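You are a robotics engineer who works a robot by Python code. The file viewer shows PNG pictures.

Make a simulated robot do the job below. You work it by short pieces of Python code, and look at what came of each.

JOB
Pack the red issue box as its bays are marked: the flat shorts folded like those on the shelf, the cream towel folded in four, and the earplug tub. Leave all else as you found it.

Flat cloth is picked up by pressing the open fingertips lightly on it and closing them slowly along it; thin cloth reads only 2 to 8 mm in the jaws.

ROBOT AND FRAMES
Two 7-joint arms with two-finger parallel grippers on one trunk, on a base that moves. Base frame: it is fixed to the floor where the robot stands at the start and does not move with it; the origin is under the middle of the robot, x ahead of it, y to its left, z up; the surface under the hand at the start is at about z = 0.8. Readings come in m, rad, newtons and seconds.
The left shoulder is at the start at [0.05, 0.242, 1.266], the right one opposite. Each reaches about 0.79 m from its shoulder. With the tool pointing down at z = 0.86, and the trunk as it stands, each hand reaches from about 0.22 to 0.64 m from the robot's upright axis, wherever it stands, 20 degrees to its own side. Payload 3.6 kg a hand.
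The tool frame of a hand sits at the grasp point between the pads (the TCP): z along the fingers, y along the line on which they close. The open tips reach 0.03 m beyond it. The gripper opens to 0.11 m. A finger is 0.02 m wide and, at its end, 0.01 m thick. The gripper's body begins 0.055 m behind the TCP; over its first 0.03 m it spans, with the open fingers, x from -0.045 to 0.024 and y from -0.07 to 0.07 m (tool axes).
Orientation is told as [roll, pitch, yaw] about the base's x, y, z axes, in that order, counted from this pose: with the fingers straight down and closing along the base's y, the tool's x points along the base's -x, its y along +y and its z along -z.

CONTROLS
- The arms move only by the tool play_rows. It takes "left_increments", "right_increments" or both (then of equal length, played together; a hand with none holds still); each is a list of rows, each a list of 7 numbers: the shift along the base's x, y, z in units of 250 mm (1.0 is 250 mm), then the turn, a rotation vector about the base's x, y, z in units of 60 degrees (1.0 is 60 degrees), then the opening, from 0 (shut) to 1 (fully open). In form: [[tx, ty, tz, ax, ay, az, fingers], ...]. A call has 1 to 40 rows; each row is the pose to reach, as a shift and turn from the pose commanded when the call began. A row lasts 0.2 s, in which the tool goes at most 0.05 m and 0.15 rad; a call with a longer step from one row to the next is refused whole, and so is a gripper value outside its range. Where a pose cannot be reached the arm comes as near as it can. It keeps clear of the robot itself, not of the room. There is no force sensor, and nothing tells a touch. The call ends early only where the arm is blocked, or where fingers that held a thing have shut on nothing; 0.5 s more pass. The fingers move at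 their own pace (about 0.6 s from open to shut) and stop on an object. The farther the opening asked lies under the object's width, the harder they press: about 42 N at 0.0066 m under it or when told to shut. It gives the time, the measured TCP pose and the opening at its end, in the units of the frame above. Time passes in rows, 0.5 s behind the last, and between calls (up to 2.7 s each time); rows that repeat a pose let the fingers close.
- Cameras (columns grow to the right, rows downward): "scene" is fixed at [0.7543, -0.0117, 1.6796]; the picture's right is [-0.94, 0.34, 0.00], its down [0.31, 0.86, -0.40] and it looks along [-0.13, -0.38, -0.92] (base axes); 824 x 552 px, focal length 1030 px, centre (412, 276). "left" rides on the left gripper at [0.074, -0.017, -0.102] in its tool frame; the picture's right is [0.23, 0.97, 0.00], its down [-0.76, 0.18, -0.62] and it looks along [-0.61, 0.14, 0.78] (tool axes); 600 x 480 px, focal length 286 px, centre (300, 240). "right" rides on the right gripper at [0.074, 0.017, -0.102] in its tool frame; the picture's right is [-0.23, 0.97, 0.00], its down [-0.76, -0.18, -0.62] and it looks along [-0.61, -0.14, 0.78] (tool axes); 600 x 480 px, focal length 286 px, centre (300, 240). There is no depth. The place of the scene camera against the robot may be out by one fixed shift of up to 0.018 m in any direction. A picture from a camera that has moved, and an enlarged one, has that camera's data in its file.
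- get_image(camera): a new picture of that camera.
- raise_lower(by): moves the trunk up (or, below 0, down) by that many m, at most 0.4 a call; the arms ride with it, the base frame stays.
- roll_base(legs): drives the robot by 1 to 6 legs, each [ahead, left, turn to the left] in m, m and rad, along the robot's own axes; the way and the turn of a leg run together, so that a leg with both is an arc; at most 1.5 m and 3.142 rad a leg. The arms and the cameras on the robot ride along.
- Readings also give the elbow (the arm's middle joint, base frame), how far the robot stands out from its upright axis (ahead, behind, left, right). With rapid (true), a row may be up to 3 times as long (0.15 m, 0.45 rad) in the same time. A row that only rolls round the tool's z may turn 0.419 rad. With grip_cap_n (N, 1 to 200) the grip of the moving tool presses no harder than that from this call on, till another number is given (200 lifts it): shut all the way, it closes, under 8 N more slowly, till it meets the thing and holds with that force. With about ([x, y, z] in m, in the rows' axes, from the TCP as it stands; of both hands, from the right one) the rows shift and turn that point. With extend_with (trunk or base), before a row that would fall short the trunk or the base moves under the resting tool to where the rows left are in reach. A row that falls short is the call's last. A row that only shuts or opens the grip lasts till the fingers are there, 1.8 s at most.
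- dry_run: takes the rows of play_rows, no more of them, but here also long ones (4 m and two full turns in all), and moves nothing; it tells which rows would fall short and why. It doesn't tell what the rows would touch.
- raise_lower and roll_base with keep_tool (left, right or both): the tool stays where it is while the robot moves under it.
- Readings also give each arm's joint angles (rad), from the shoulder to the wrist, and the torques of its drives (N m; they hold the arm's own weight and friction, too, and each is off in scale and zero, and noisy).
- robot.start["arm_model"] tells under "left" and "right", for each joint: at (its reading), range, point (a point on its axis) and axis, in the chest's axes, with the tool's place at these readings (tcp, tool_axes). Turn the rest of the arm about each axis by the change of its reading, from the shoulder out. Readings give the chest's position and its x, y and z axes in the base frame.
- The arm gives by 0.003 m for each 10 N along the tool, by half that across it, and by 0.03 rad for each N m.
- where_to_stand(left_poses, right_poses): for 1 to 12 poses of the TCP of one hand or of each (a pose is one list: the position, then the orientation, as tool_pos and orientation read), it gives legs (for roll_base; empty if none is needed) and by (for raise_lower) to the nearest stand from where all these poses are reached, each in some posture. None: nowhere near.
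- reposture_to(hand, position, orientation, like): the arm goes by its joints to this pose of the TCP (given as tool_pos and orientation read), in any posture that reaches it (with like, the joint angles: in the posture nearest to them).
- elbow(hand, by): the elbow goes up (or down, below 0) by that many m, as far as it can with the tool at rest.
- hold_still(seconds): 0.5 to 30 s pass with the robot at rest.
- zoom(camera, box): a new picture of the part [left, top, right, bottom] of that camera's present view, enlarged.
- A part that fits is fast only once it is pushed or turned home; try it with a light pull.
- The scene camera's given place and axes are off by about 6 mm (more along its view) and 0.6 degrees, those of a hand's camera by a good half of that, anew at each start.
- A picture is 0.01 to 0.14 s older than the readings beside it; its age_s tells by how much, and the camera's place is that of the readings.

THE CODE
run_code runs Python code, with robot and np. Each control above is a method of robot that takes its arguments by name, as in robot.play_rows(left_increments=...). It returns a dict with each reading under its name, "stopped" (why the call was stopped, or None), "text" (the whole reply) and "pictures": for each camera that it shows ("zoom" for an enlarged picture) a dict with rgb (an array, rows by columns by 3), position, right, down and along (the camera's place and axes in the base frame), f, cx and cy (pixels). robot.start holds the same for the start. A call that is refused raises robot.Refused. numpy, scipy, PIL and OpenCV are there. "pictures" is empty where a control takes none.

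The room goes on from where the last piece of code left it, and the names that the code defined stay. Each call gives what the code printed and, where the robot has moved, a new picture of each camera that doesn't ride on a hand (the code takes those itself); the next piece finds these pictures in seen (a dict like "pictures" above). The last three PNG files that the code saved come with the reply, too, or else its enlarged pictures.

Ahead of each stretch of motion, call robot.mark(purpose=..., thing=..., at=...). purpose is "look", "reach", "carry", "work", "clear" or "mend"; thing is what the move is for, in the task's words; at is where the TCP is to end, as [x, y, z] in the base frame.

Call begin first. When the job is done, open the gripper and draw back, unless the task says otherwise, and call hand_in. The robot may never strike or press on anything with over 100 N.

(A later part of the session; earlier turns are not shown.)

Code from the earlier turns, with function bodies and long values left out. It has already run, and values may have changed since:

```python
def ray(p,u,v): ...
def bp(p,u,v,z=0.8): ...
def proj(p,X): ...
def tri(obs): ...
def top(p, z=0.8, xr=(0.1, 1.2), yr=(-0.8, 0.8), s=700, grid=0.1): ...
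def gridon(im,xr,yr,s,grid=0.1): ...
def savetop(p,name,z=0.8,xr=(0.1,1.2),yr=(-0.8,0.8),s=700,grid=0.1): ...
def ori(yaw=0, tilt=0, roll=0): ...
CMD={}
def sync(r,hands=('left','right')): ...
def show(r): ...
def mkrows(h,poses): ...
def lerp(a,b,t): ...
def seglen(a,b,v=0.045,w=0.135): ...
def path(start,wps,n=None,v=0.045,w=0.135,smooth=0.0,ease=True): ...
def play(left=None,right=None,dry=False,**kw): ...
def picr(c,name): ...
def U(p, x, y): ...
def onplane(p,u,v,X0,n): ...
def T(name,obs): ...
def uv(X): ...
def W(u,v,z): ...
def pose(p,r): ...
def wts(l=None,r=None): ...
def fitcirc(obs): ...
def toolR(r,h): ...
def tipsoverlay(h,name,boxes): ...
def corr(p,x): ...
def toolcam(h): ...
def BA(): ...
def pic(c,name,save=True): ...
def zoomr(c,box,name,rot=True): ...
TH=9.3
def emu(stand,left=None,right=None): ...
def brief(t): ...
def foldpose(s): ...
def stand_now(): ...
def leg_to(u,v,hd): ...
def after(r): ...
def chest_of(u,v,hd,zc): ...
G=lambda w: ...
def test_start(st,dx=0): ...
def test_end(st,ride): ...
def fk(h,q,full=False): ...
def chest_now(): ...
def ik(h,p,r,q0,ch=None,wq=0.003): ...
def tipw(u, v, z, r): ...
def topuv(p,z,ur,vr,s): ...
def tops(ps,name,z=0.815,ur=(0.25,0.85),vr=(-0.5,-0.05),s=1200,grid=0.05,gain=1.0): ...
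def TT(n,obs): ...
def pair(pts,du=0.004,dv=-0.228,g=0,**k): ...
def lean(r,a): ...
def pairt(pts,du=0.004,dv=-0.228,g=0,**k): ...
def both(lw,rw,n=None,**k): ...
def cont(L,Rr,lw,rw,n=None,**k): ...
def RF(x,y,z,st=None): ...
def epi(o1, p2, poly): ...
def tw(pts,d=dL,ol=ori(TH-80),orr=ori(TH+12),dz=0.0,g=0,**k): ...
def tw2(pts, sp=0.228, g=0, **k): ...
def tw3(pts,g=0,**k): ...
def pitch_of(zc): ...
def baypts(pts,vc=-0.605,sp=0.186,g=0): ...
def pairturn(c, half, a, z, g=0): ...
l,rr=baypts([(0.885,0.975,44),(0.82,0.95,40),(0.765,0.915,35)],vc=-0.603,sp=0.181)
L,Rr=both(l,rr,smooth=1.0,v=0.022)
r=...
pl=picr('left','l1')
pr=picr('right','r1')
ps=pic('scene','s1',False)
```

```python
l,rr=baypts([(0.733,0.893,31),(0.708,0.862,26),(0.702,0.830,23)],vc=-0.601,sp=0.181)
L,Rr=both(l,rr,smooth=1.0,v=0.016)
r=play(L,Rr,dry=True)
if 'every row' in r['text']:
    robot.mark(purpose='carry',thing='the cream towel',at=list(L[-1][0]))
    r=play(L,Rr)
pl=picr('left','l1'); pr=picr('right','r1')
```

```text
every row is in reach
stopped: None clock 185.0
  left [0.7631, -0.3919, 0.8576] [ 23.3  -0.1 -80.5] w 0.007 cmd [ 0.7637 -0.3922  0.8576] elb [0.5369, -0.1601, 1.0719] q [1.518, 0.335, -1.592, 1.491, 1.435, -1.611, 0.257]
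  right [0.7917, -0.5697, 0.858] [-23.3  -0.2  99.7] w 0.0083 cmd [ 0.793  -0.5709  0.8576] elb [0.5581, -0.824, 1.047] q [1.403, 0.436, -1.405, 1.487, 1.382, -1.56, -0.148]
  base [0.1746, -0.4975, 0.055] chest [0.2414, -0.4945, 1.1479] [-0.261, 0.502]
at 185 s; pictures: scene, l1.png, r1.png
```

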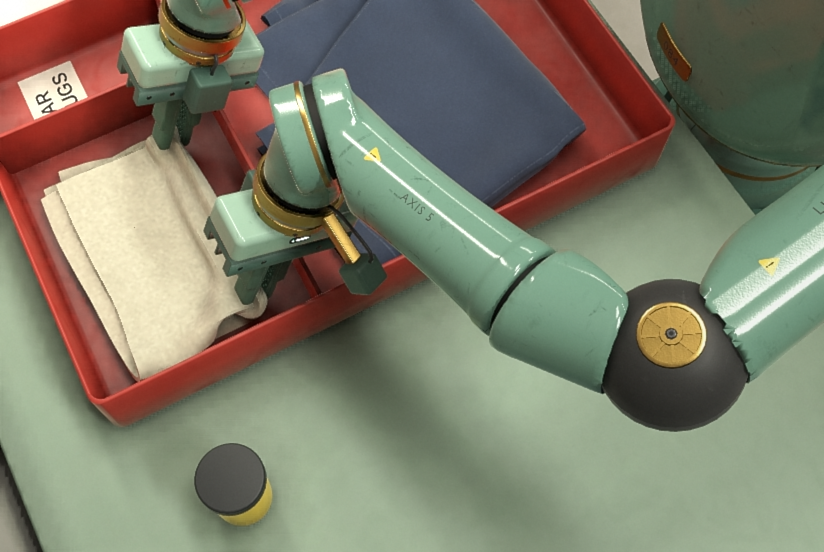

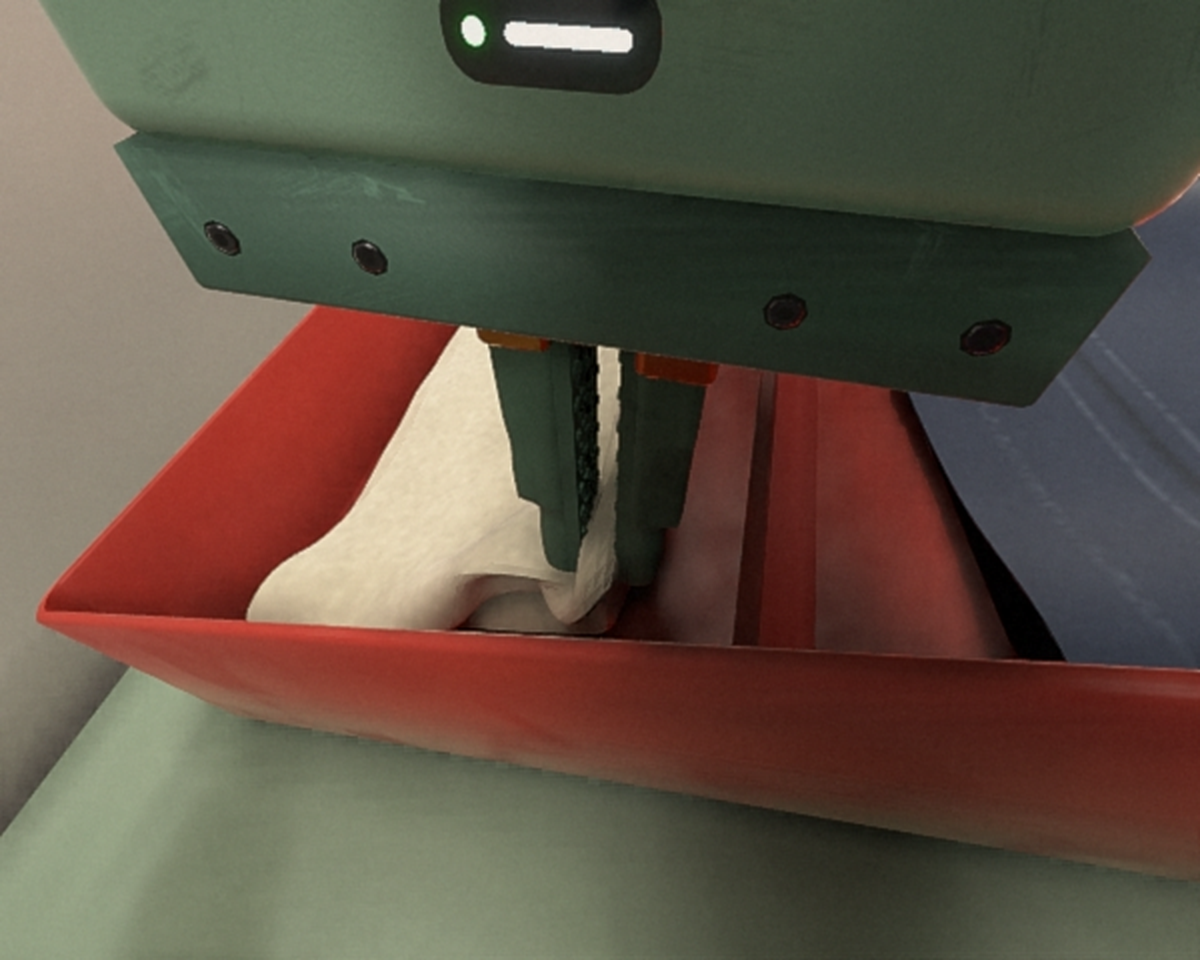

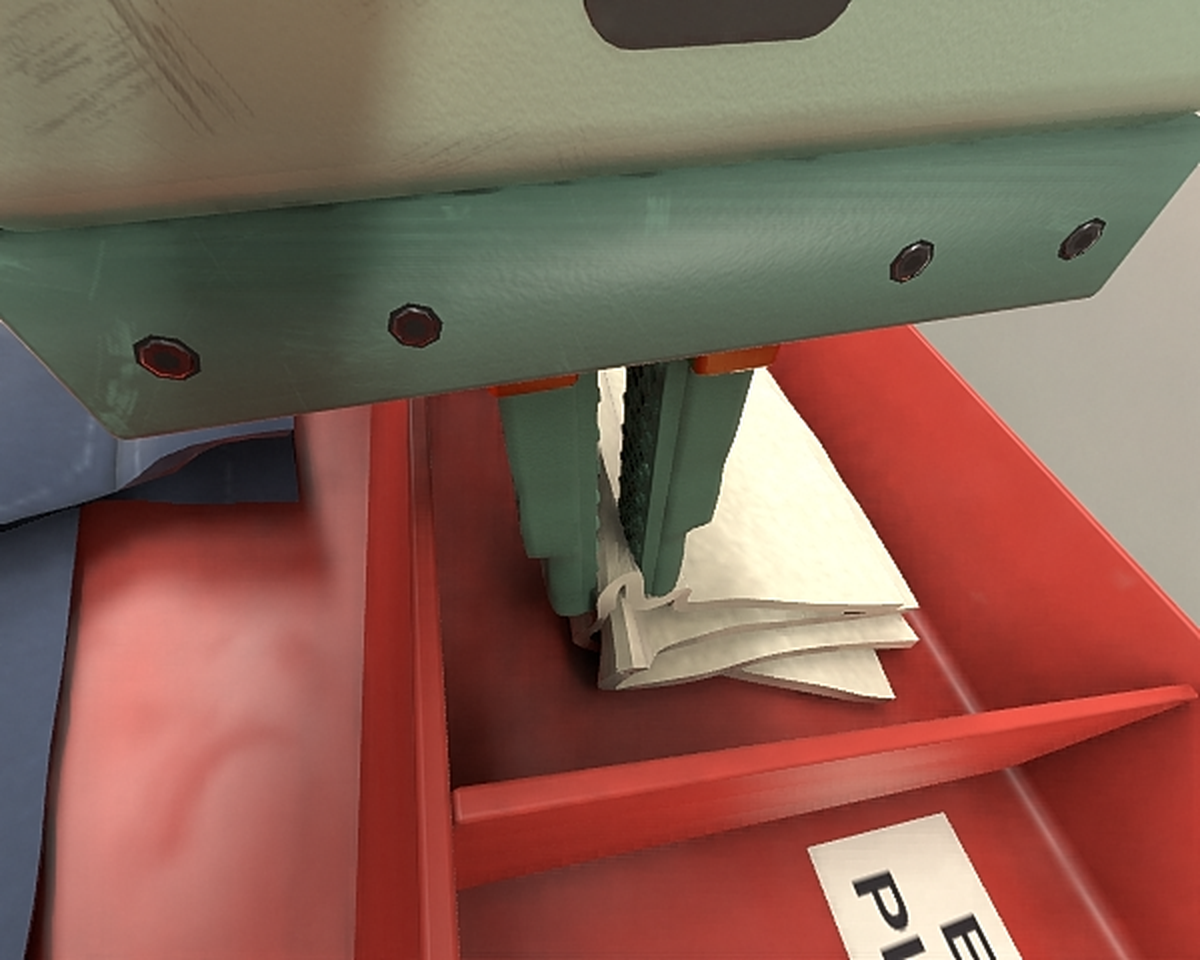

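```python
go=G(0.026)
l0,r0=baypts([(0.702,0.829,23)],vc=-0.601,sp=0.181,g=go)
L=[l0[0]];Rr=[r0[0]]
l,rr=baypts([(0.688,0.860,23),(0.672,0.90,20)],vc=-0.601,sp=0.181,g=go)
L,Rr=cont(L,Rr,l,rr,v=0.02)
r=play(L,Rr,dry=True)
if 'every row' in r['text']:
    robot.mark(purpose='clear',thing='the cream towel',at=list(L[-1][0]))
    r=play(L,Rr)
pl=picr('left','l1'); pr=picr('right','r1')
```

```text
every row is in reach
stopped: None clock 186.8
  left [0.7348, -0.396, 0.9284] [ 20.3   0.1 -80.6] w 0.0259 cmd [ 0.7355 -0.3969  0.9282] elb [0.541, -0.1479, 1.12] q [1.679, 0.375, -1.585, 1.644, 1.695, -1.772, 0.379]
  right [0.7644, -0.5751, 0.9288] [-20.    0.   99.4] w 0.0264 cmd [ 0.7648 -0.5755  0.9282] elb [0.564, -0.8409, 1.091] q [1.557, 0.494, -1.41, 1.641, 1.646, -1.761, -0.003]
  base [0.1747, -0.4975, 0.055] chest [0.2417, -0.4944, 1.1475] [-0.261, 0.502]
at 187 s; pictures: scene, l1.png, r1.png
```

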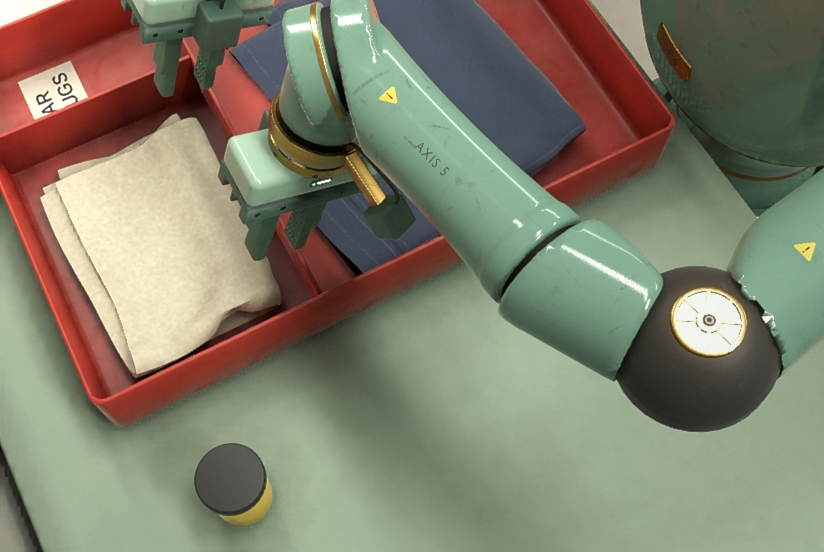

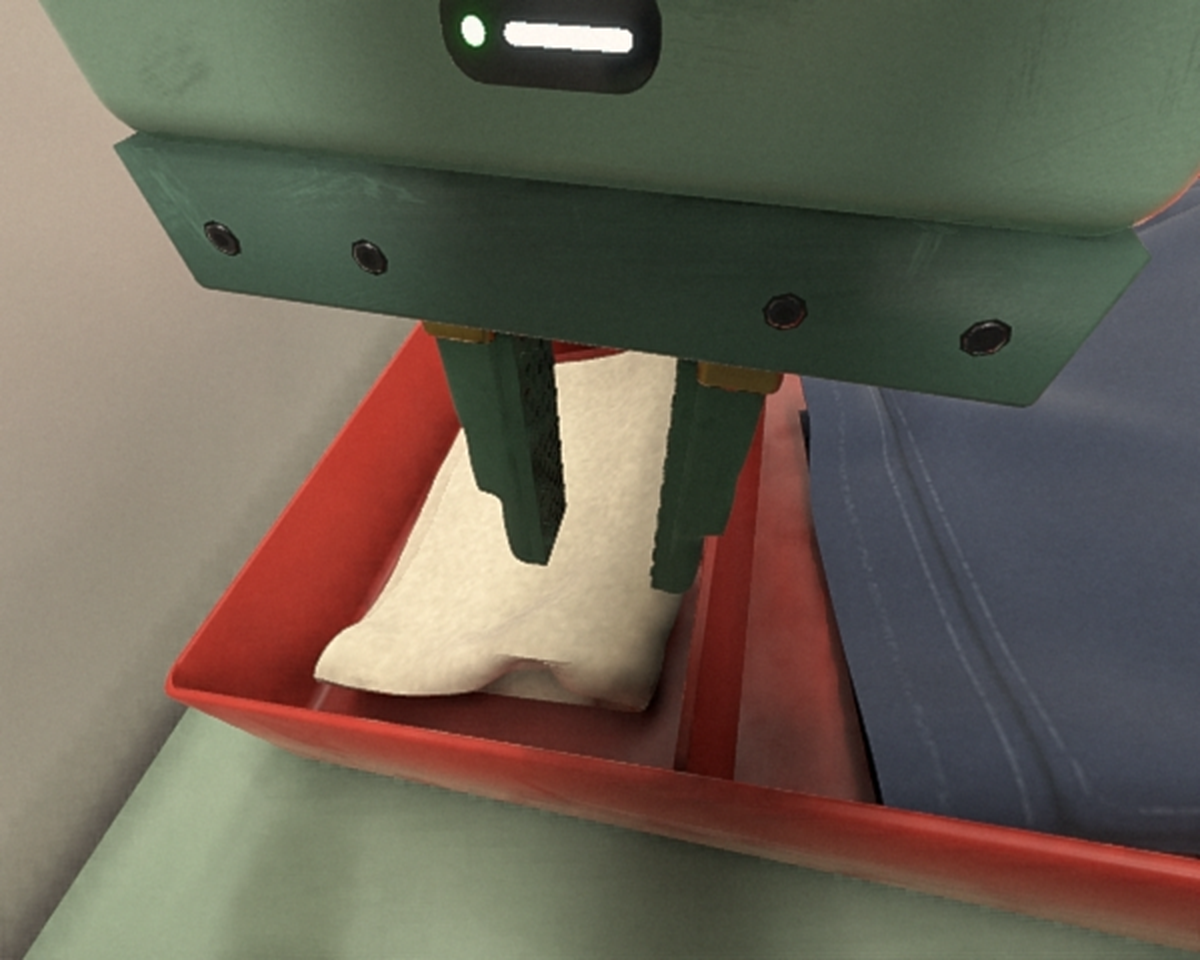

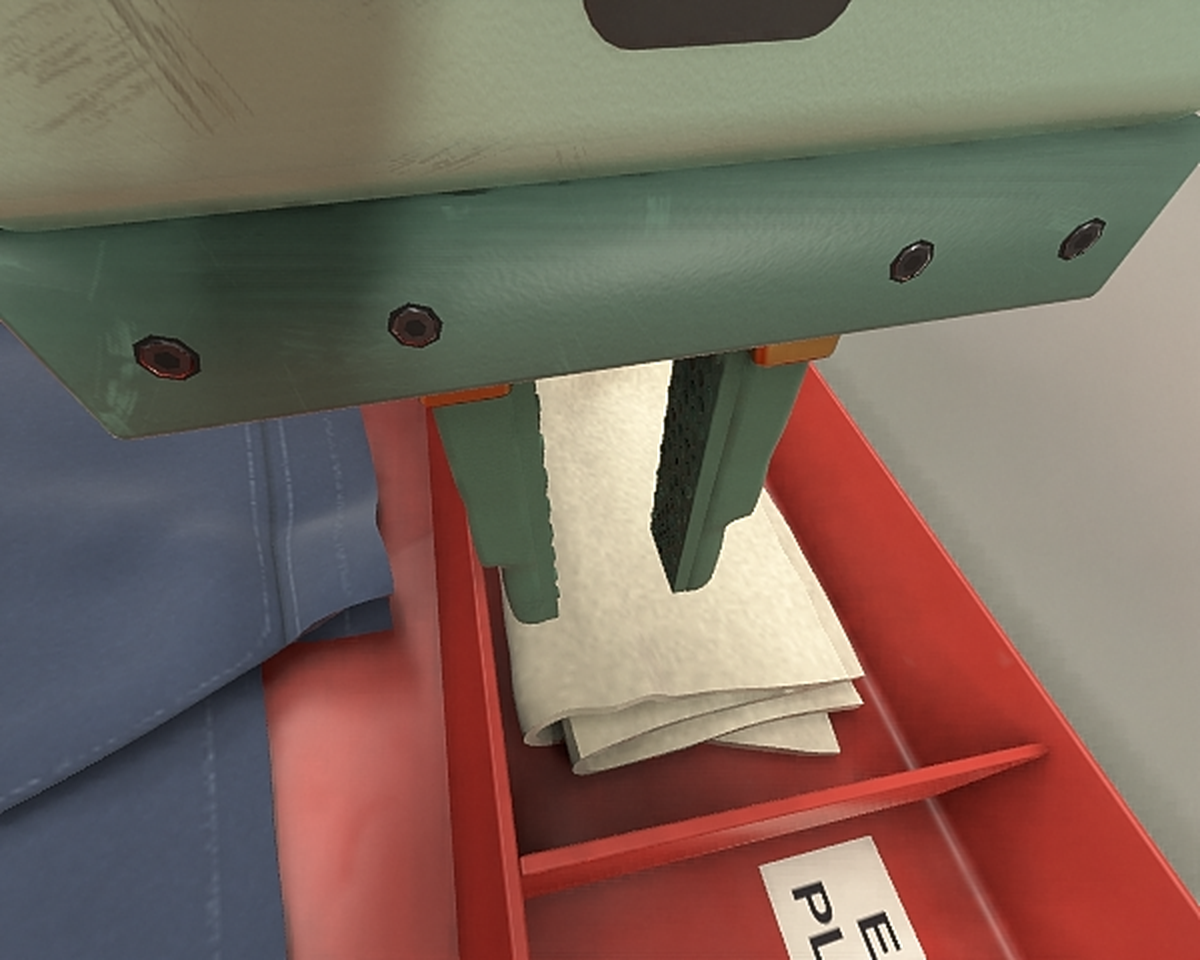

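```python
ps=pic('scene','s1',False)
print(np.array(robot.start['chest position']))
def tubpath(h,tilt=0,yawp=None):
    s=1 if h=='right' else -1
    o=ori(TH+90*s,tilt); op=o if yawp is None else ori(TH+yawp,tilt)
    return [[W(0.72,-0.45,0.97),op,1],[W(0.784,-0.361,0.93),op,1],[W(0.784,-0.361,0.855),op,1],[W(0.784,-0.361,0.96),op,1],[W(0.75,-0.6,0.97),o,1],[W(0.75,-0.797,0.96),o,1],[W(0.75,-0.797,0.86),o,1]]
for st in [(0.09,-0.40,10),(0.09,-0.40,15),(0.09,-0.41,22),(0.08,-0.42,28),(0.07,-0.42,30)]:
    for tilt,yp in [(0,None),(10,70),(15,50)]:
        print(st,tilt,yp,brief(emu((*st,1.1475),None,tubpath('right',tilt,yp))))
zs=zoomr('scene',[600,0,824,260],'zs',rot=False)
```

```text
[ 3.0900e-02 -1.0000e-04  1.2678e+00]
(0.09, -0.4, 10) 0 None right: row 2, 3, 4 (row 2: is stretched; short by 0.027 m and 0.0 rad; another posture of reaches the last pose
(0.09, -0.4, 10) 10 70 right: row 3 (row 3: is stretched; short by 0.047 m and 0.0 rad; another posture of reaches the last pose
(0.09, -0.4, 10) 15 50 OK
(0.09, -0.4, 15) 0 None right: row 3 (row 3: is stretched; short by 0.047 m and 0.0 rad; another posture of reaches the last pose
(0.09, -0.4, 15) 10 70 OK
(0.09, -0.4, 15) 15 50 OK
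(0.09, -0.41, 22) 0 None OK
(0.09, -0.41, 22) 10 70 OK
(0.09, -0.41, 22) 15 50 OK
(0.08, -0.42, 28) 0 None OK
(0.08, -0.42, 28) 10 70 OK
(0.08, -0.42, 28) 15 50 OK
(0.07, -0.42, 30) 0 None OK
(0.07, -0.42, 30) 10 70 OK
(0.07, -0.42, 30) 15 50 OK
at 187 s; pictures: scene, zs.png
```

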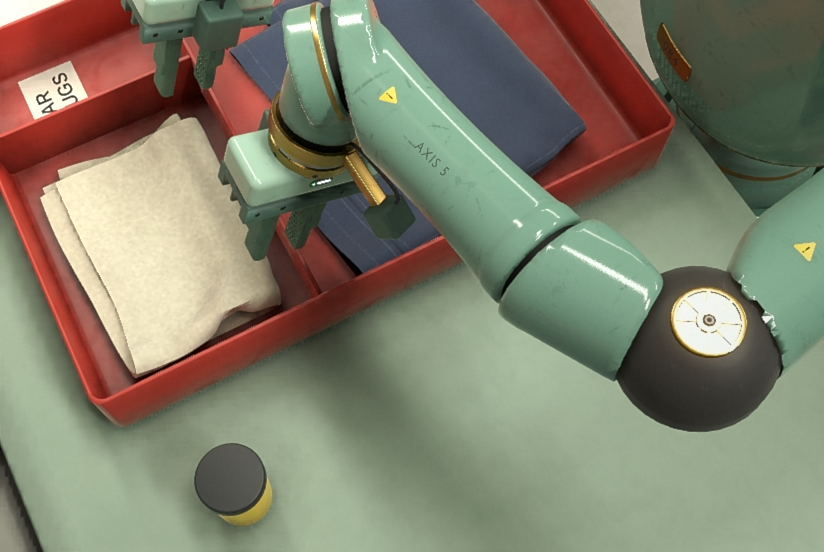

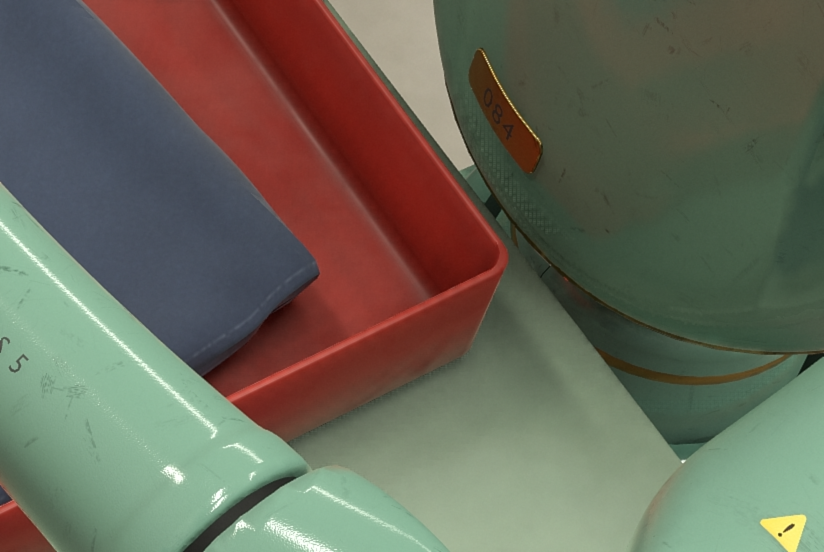

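```python
gt=G(0.088)
L,Rr=both([[W(0.62,-0.48,0.99),ori(TH-80),go],[W(0.52,-0.36,1.02),ori(TH-50),G(0.06)]],[[W(0.67,-0.75,0.985),ori(TH+65),gt]],smooth=1.0)
r=play(L,Rr,dry=True)
if 'every row' in r['text']:
    robot.mark(purpose='clear',thing='the cream towel',at=list(L[-1][0]))
    r=play(L,Rr)
    pr0=picr('right','r0'); ps0=pic('scene','s0',False)
    robot.mark(purpose='reach',thing='the earplug tub',at=list(W(0.784,-0.361,0.856)))
    r=after(robot.roll_base(legs=[leg_to(0.08,-0.42,26)]))
    pr=picr('right','r1'); pl=picr('left','l1')
```

```text
every row is in reach
stopped: None clock 189.1
  left [0.5708, -0.2707, 1.02] [ -0.1  -0.2 -40.8] w 0.06 cmd [ 0.5713 -0.2712  1.02  ] elb [0.438, -0.0119, 1.2091] q [2.082, 0.909, -1.712, 2.178, 2.402, -1.883, 1.086]
  right [0.7819, -0.6311, 0.9851] [ 0.1 -0.1 74.2] w 0.0883 cmd [ 0.7824 -0.6319  0.985 ] elb [0.5731, -0.8301, 1.148] q [1.759, 0.459, -1.468, 1.265, 2.236, -2.054, 0.258]
  base [0.1747, -0.4975, 0.055] chest [0.2416, -0.4945, 1.1475] [-0.261, 0.502]
stopped: None clock 191.3
  left [0.3622, 0.0005, 1.0197] [-0.1 -0.1 -9. ] w 0.06 cmd [3.6220e-01 5.0000e-04 1.0197e+00] elb [0.113, 0.149, 1.209] q [2.082, 0.908, -1.712, 2.176, 2.403, -1.885, 1.086]
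  right [0.7322, -0.1937, 0.9852] [ 1.000e-01 -1.000e-01  1.062e+02] w 0.0883 cmd [ 0.7322 -0.1937  0.9852] elb [0.66, -0.474, 1.1481] q [1.759, 0.459, -1.468, 1.265, 2.236, -2.054, 0.258]
  base [0.1481, -0.4043, 0.617] chest [0.2012, -0.3637, 1.1474] [-0.261, 0.503]
  stand [ 0.0808 -0.4229 26.0515] L [ 0.358 -0.058  1.02 ] R [ 0.691 -0.309  0.985] [0.66, 0.33, 0.53, 0.42]
at 191 s; pictures: scene, r0.png, r1.png, l1.png
```

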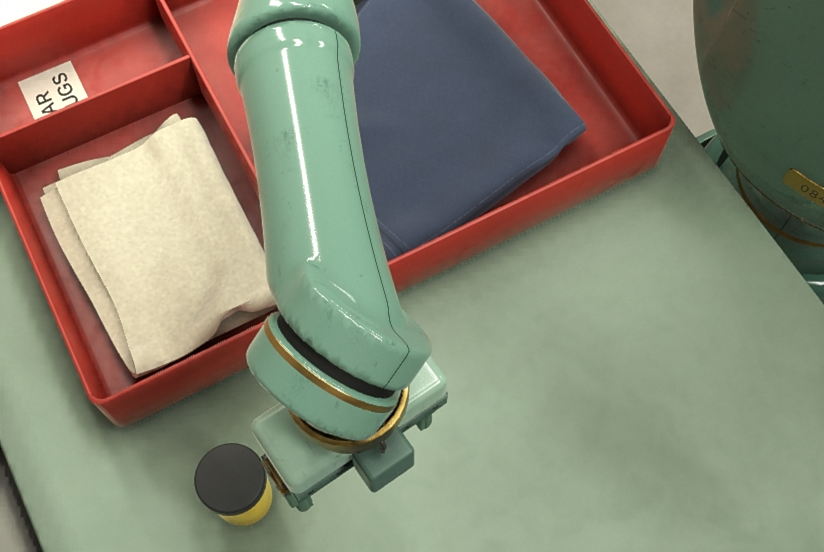

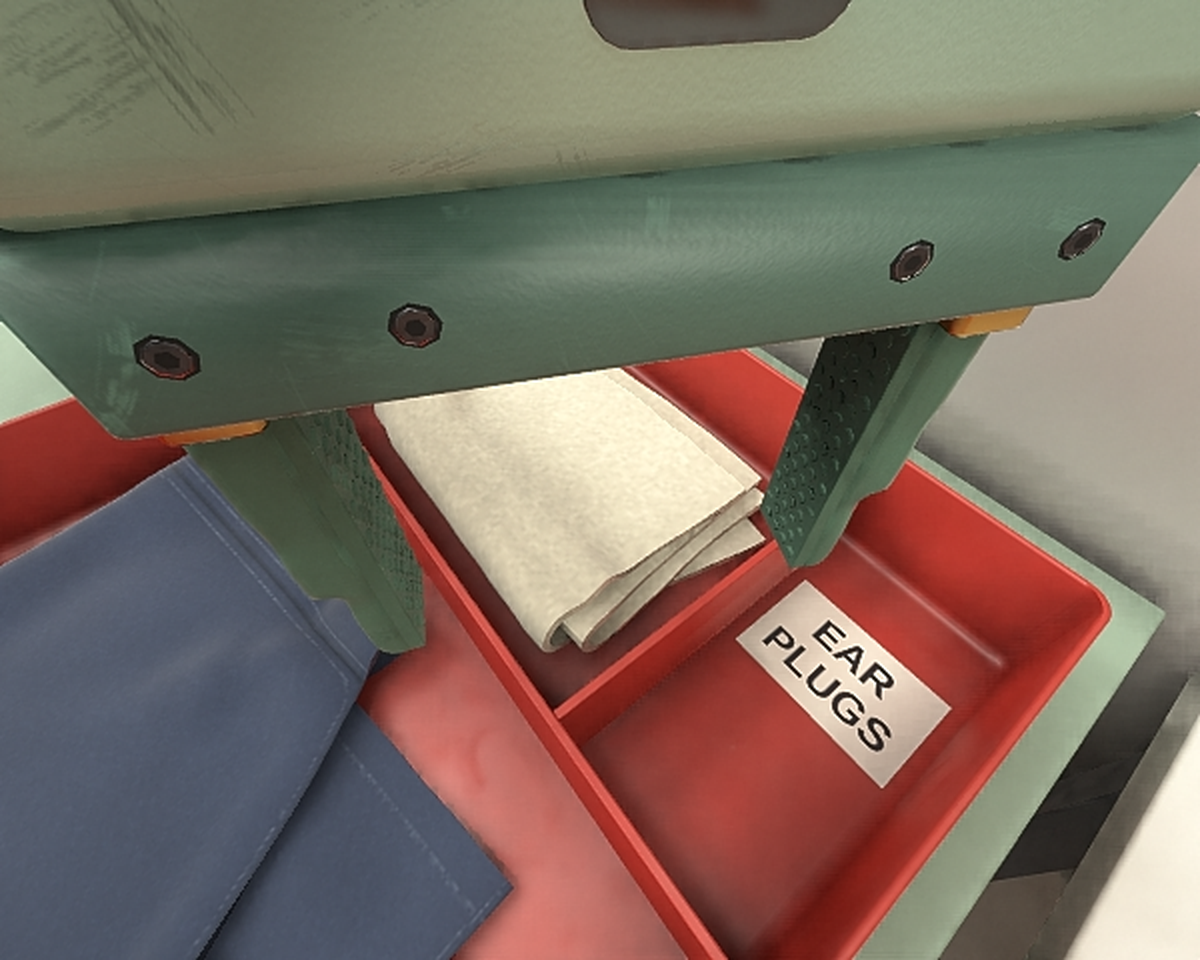

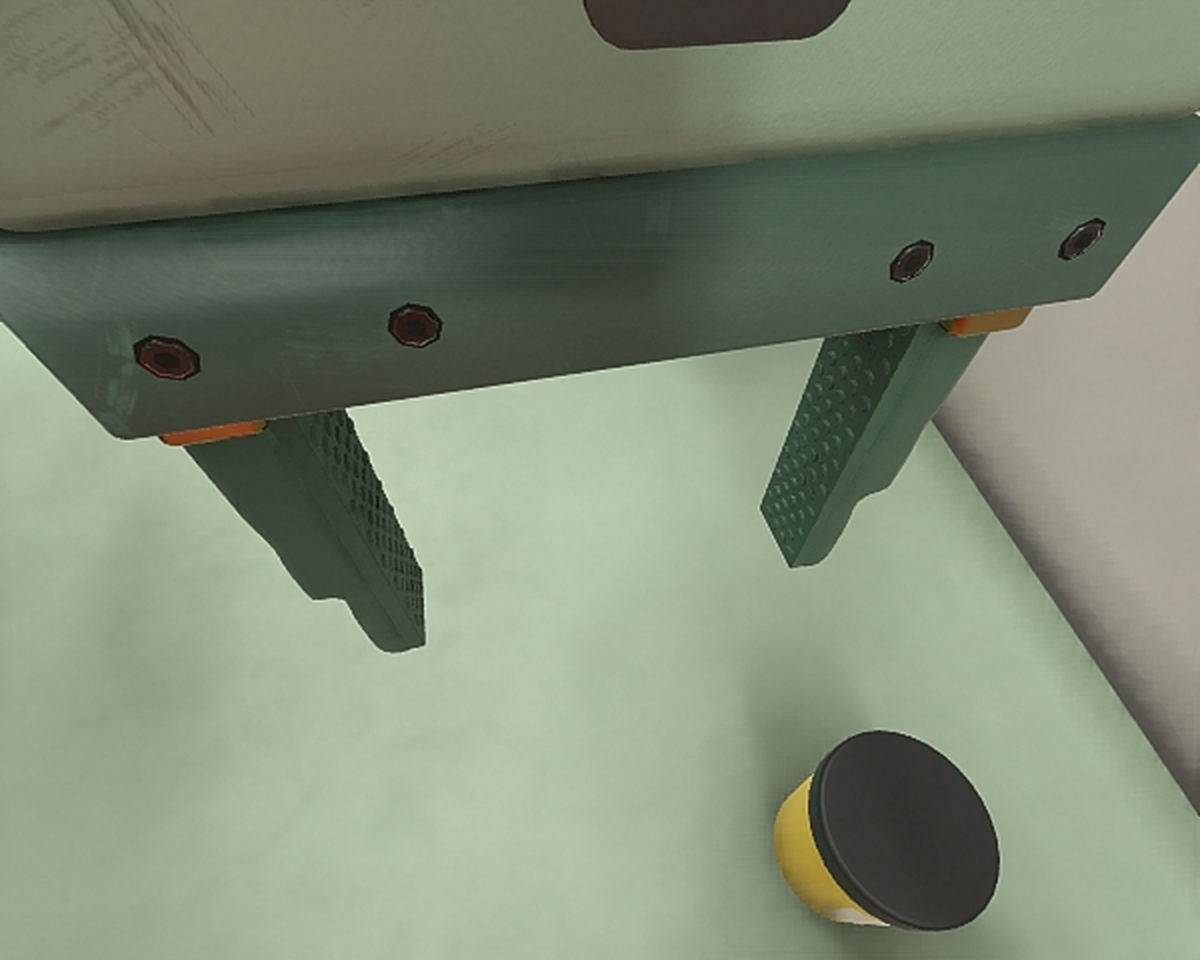

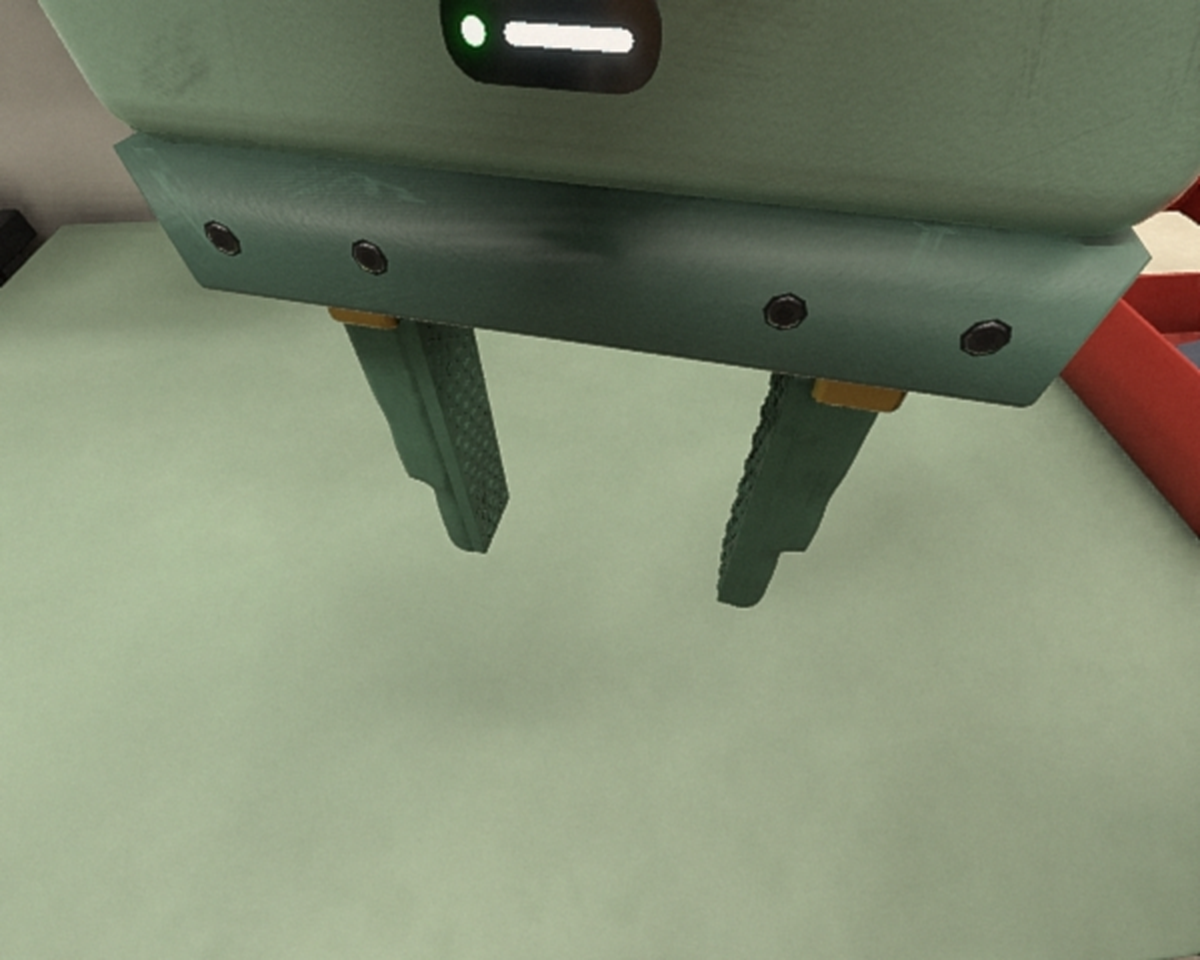

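```python
ps=pic('scene','s1',False)
TT('lid',[(ps,230,478),U(pr,908,828)])
tops([ps,pr],'t.png',z=0.871,ur=(0.73,0.84),vr=(-0.42,-0.30),s=5000,grid=0.01)
tops([ps0,pr0],'t2.png',z=0.805,ur=(0.62,0.88),vr=(-0.90,-0.68),s=3000,grid=0.02)
tops([ps0,pr0],'t3.png',z=0.872,ur=(0.62,0.88),vr=(-0.90,-0.68),s=3000,grid=0.02)
```

```text
lid [ 0.784 -0.362  0.863] [0.0006 0.0006]
at 191 s; pictures: t.png, t2.png, t3.png
```

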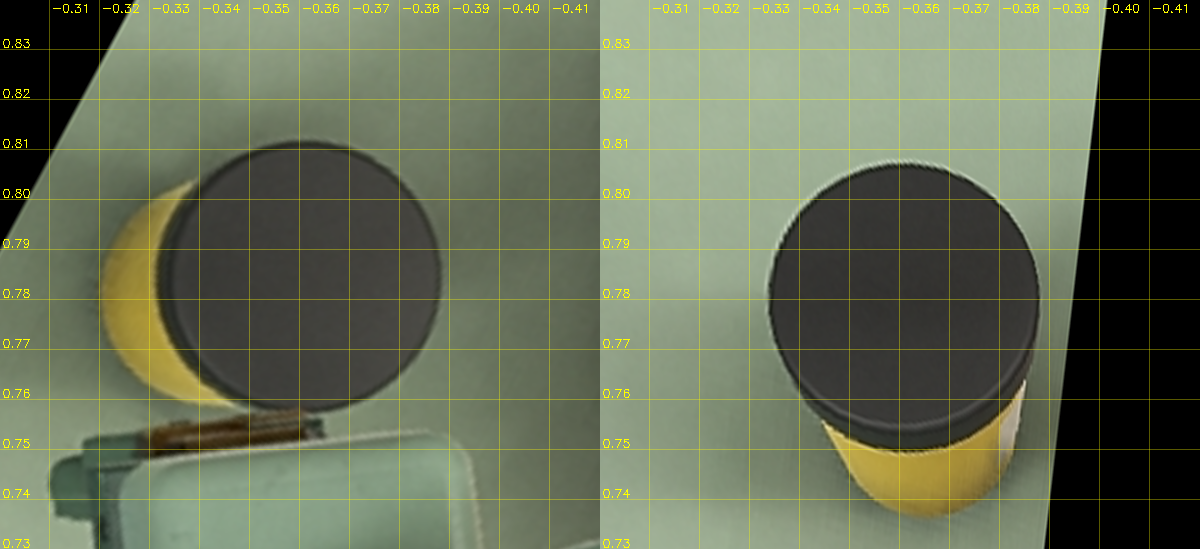

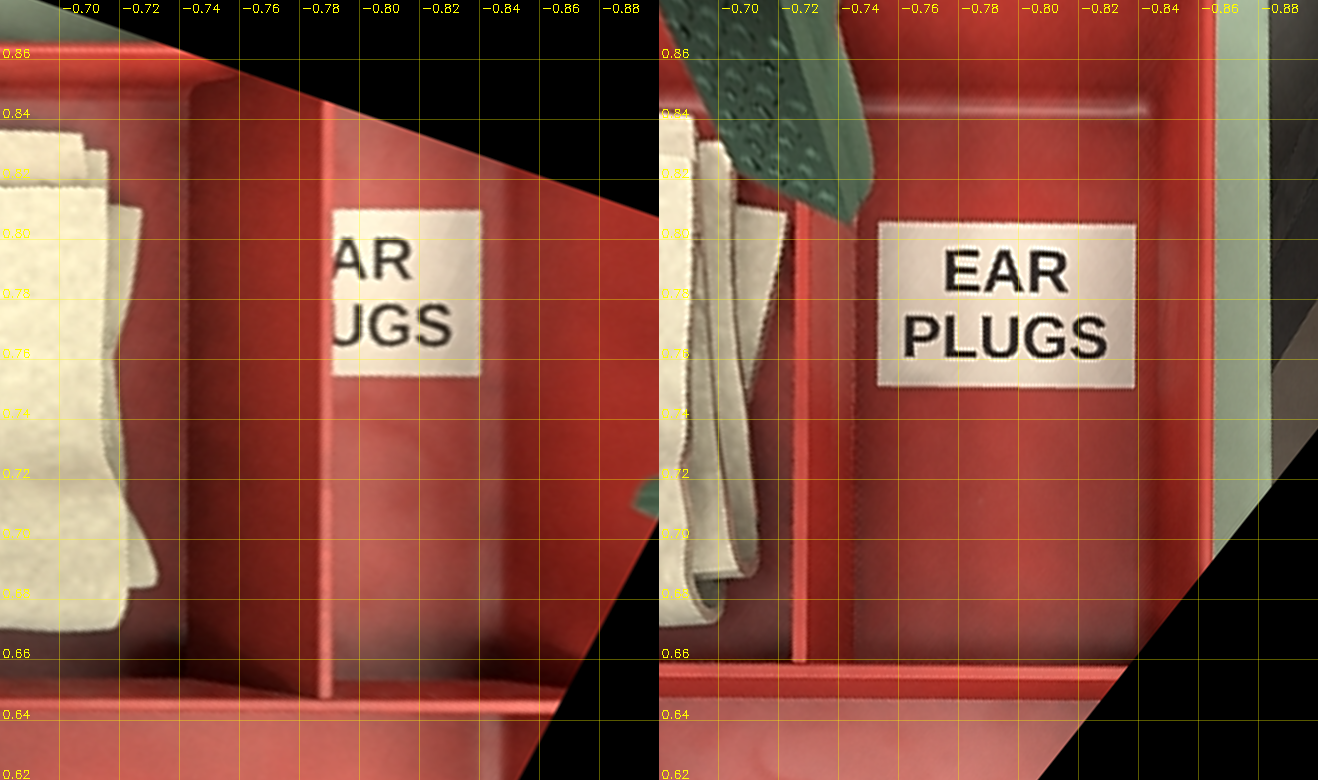

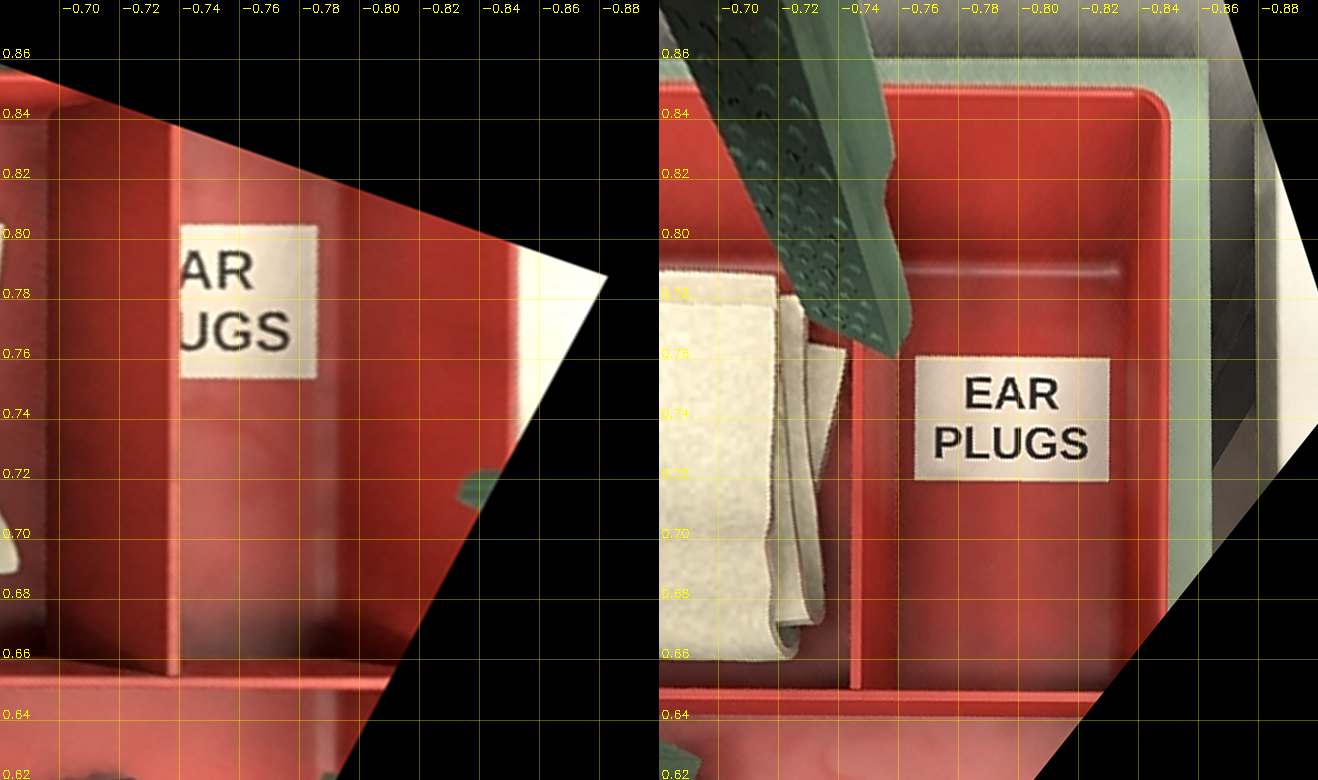

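```python
oT=ori(TH+90); T=(0.782,-0.361)
Rr=path(CMD['right'],[[W(*T,0.935),oT,gt],[W(*T,0.852),oT,gt]],smooth=1.0,v=0.03)
r=play(None,Rr,dry=True)
if 'every row' in r['text']:
    robot.mark(purpose='reach',thing='the earplug tub',at=list(W(*T,0.852)))
    r=play(None,Rr)
    pr=picr('right','r1')
```

```text
every row is in reach
clock: 193.5
left_tool_pos: [0.3636, 0.0001, 1.0193]
left_orientation: [-0.002, 0.0, -0.157]
left_gripper_width: 0.06
left_joint angles: [2.082, 0.908, -1.712, 2.176, 2.403, -1.885, 1.086]
left_joint torques: [13.12, -2.59, 4.18, -1.94, -0.03, -0.19, 0.15]
left_elbow: [0.114, 0.1491, 1.208]
right_tool_pos: [0.8319, -0.2281, 0.9031]
right_orientation: [0.05, -0.014, 1.74]
right_gripper_width: 0.0886
right_joint angles: [1.602, 0.36, -1.361, 0.707, 2.032, -1.932, -0.168]
right_joint torques: [15.95, 0.56, 2.18, -0.64, -0.67, -0.21, -0.1]
right_elbow: [0.649, -0.4461, 1.103]
right joints allow a turn about the tool's z of: [3.316, -2.793]
trunk travel left (down, up): [-0.262, 0.501]
robot x, y, heading: [0.1484, -0.4044, 0.617]
stands out: [0.73, 0.33, 0.53, 0.39]
chest position: [0.2022, -0.364, 1.1469]
chest axes: [[0.8032, 0.5658, -0.1865], [-0.5759, 0.8175, 0.0001], [0.1525, 0.1073, 0.9825]]
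stopped in row 9 (right hand): the arm was blocked; the commanded pose is now the measured one
stopped: stopped in row 9 (right hand): the arm was blocked; the commanded pose is now the measured one clock 193.5
  left [0.3636, 0.0001, 1.0193] [-0.1  0.  -9. ] w 0.06 cmd [3.6220e-01 5.0000e-04 1.0197e+00] elb [0.114, 0.1491, 1.208] q [2.082, 0.908, -1.712, 2.176, 2.403, -1.885, 1.086]
  right [0.8319, -0.2281, 0.9031] [ 2.9 -0.8 99.7] w 0.0886 cmd [ 0.8319 -0.2281  0.9031] elb [0.649, -0.4461, 1.103] q [1.602, 0.36, -1.361, 0.707, 2.032, -1.932, -0.168]
  base [0.1484, -0.4044, 0.617] chest [0.2022, -0.364, 1.1469] [-0.262, 0.501]
at 194 s; pictures: scene, r1.png
```

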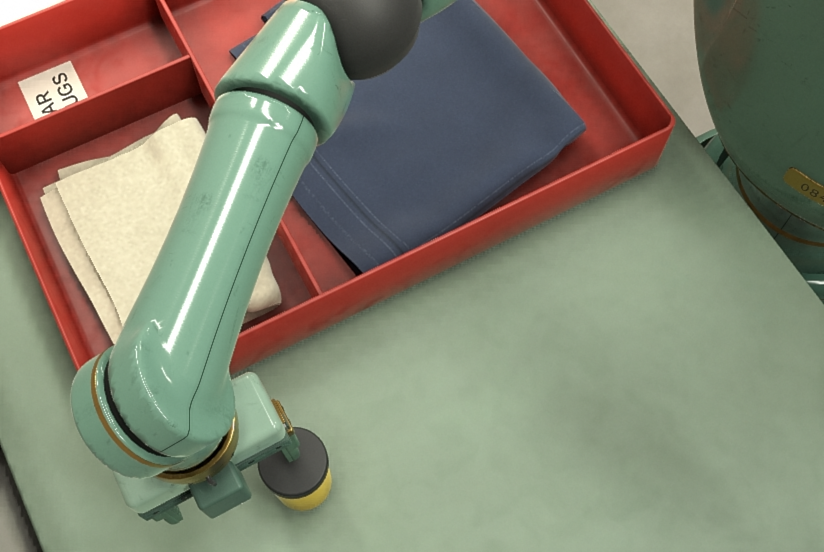

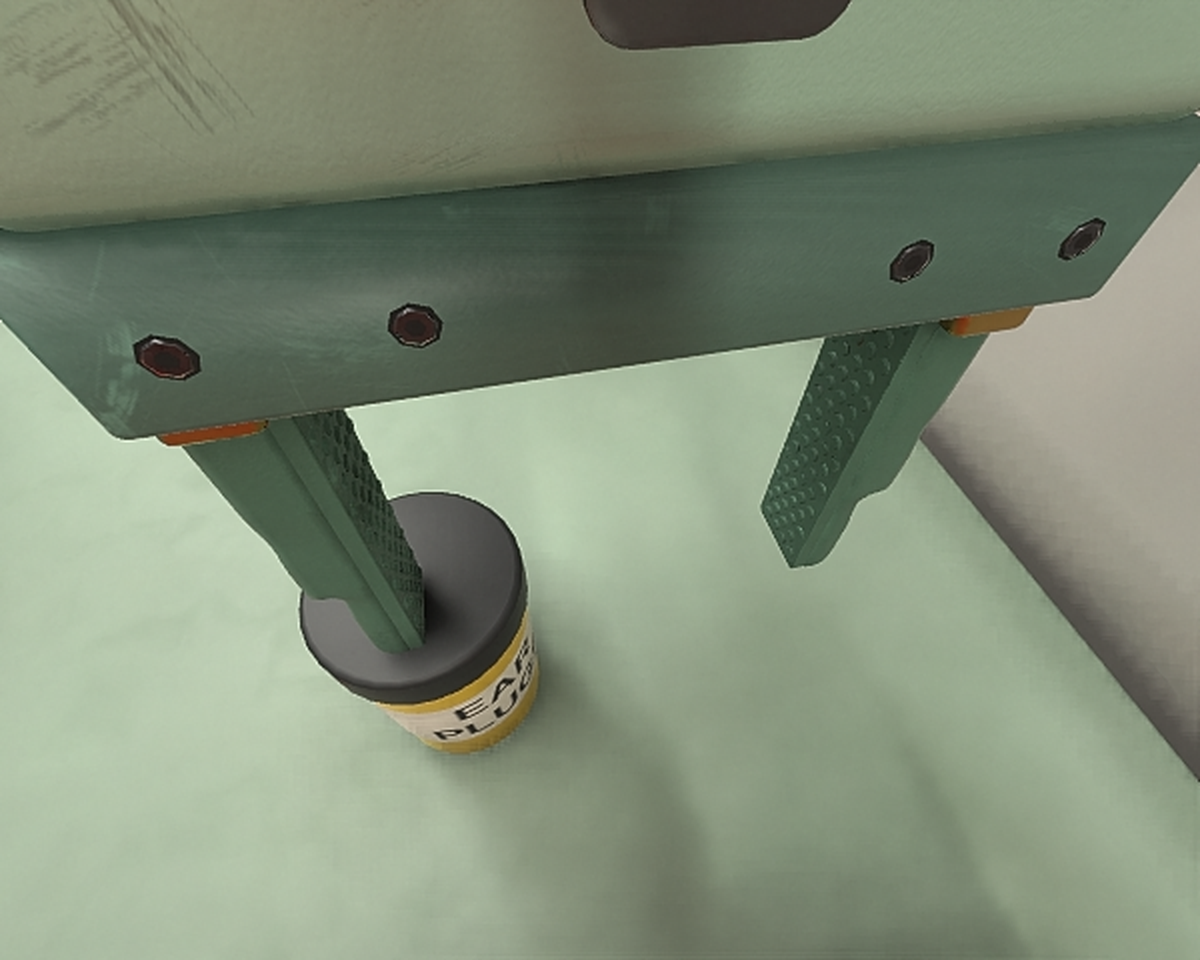

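```python
ps=pic('scene','s1',False); pr=pic('right','r1',False)
tops([ps,pr],'t.png',z=0.871,ur=(0.68,0.84),vr=(-0.42,-0.30),s=4000,grid=0.01)
zs=zoomr('scene',[160,390,400,550],'zs',rot=False)
print(uv(CMD['right'][0]))
```

```text
[ 0.784 -0.36   0.903]
at 194 s; pictures: t.png, zs.png
```

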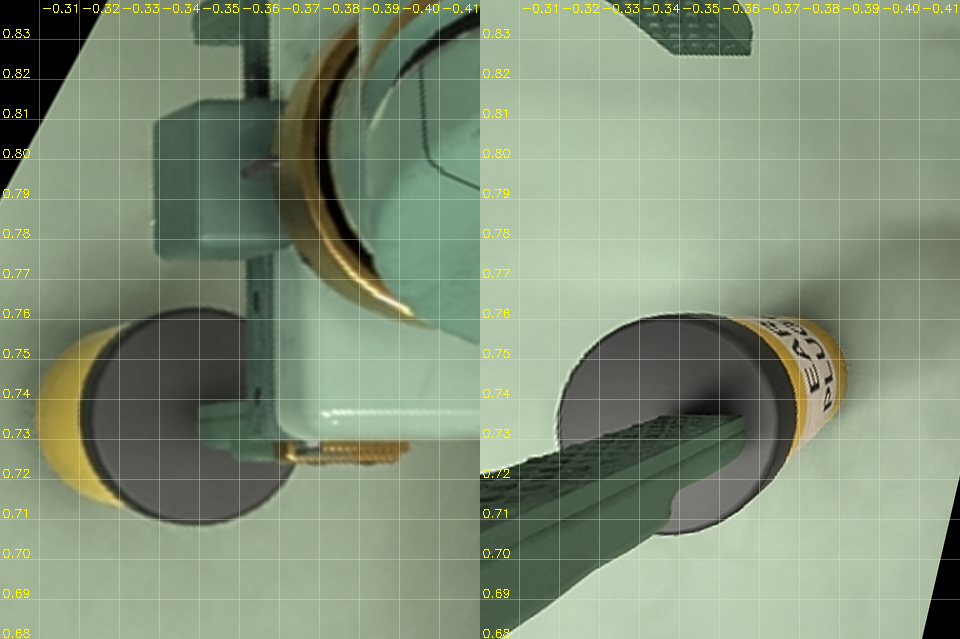

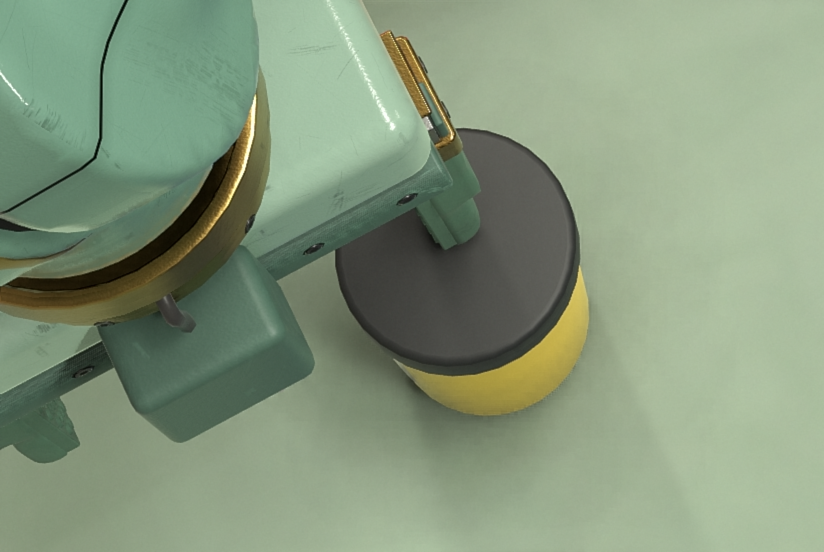

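```python
T=(0.734,-0.349)
c=uv(CMD['right'][0])
Rr=path(CMD['right'],[[W(c[0],c[1],0.922),oT,gt],[W(*T,0.922),oT,gt]],smooth=0.6,v=0.02)
r=play(None,Rr,dry=True)
if 'every row' in r['text']:
    robot.mark(purpose='mend',thing='the earplug tub',at=list(W(*T,0.922)))
    r=play(None,Rr)
    pr=picr('right','r1'); ps=pic('scene','s1',False)
    tops([ps,pr],'t.png',z=0.871,ur=(0.66,0.82),vr=(-0.41,-0.29),s=4000,grid=0.01)
```

```text
every row is in reach
stopped: None clock 195.0
  left [0.3631, -0.0, 1.0197] [-0.1 -0.1 -9. ] w 0.06 cmd [3.6220e-01 5.0000e-04 1.0197e+00] elb [0.1141, 0.149, 1.209] q [2.082, 0.908, -1.712, 2.176, 2.402, -1.885, 1.084]
  right [0.7815, -0.2267, 0.9193] [-1.6  0.2 99.1] w 0.0883 cmd [ 0.7808 -0.2258  0.922 ] elb [0.662, -0.4939, 1.107] q [1.609, 0.517, -1.417, 1.182, 2.023, -1.934, 0.164]
  base [0.1482, -0.4044, 0.617] chest [0.2016, -0.3644, 1.1475] [-0.262, 0.501]
at 195 s; pictures: scene, r1.png, t.png
```

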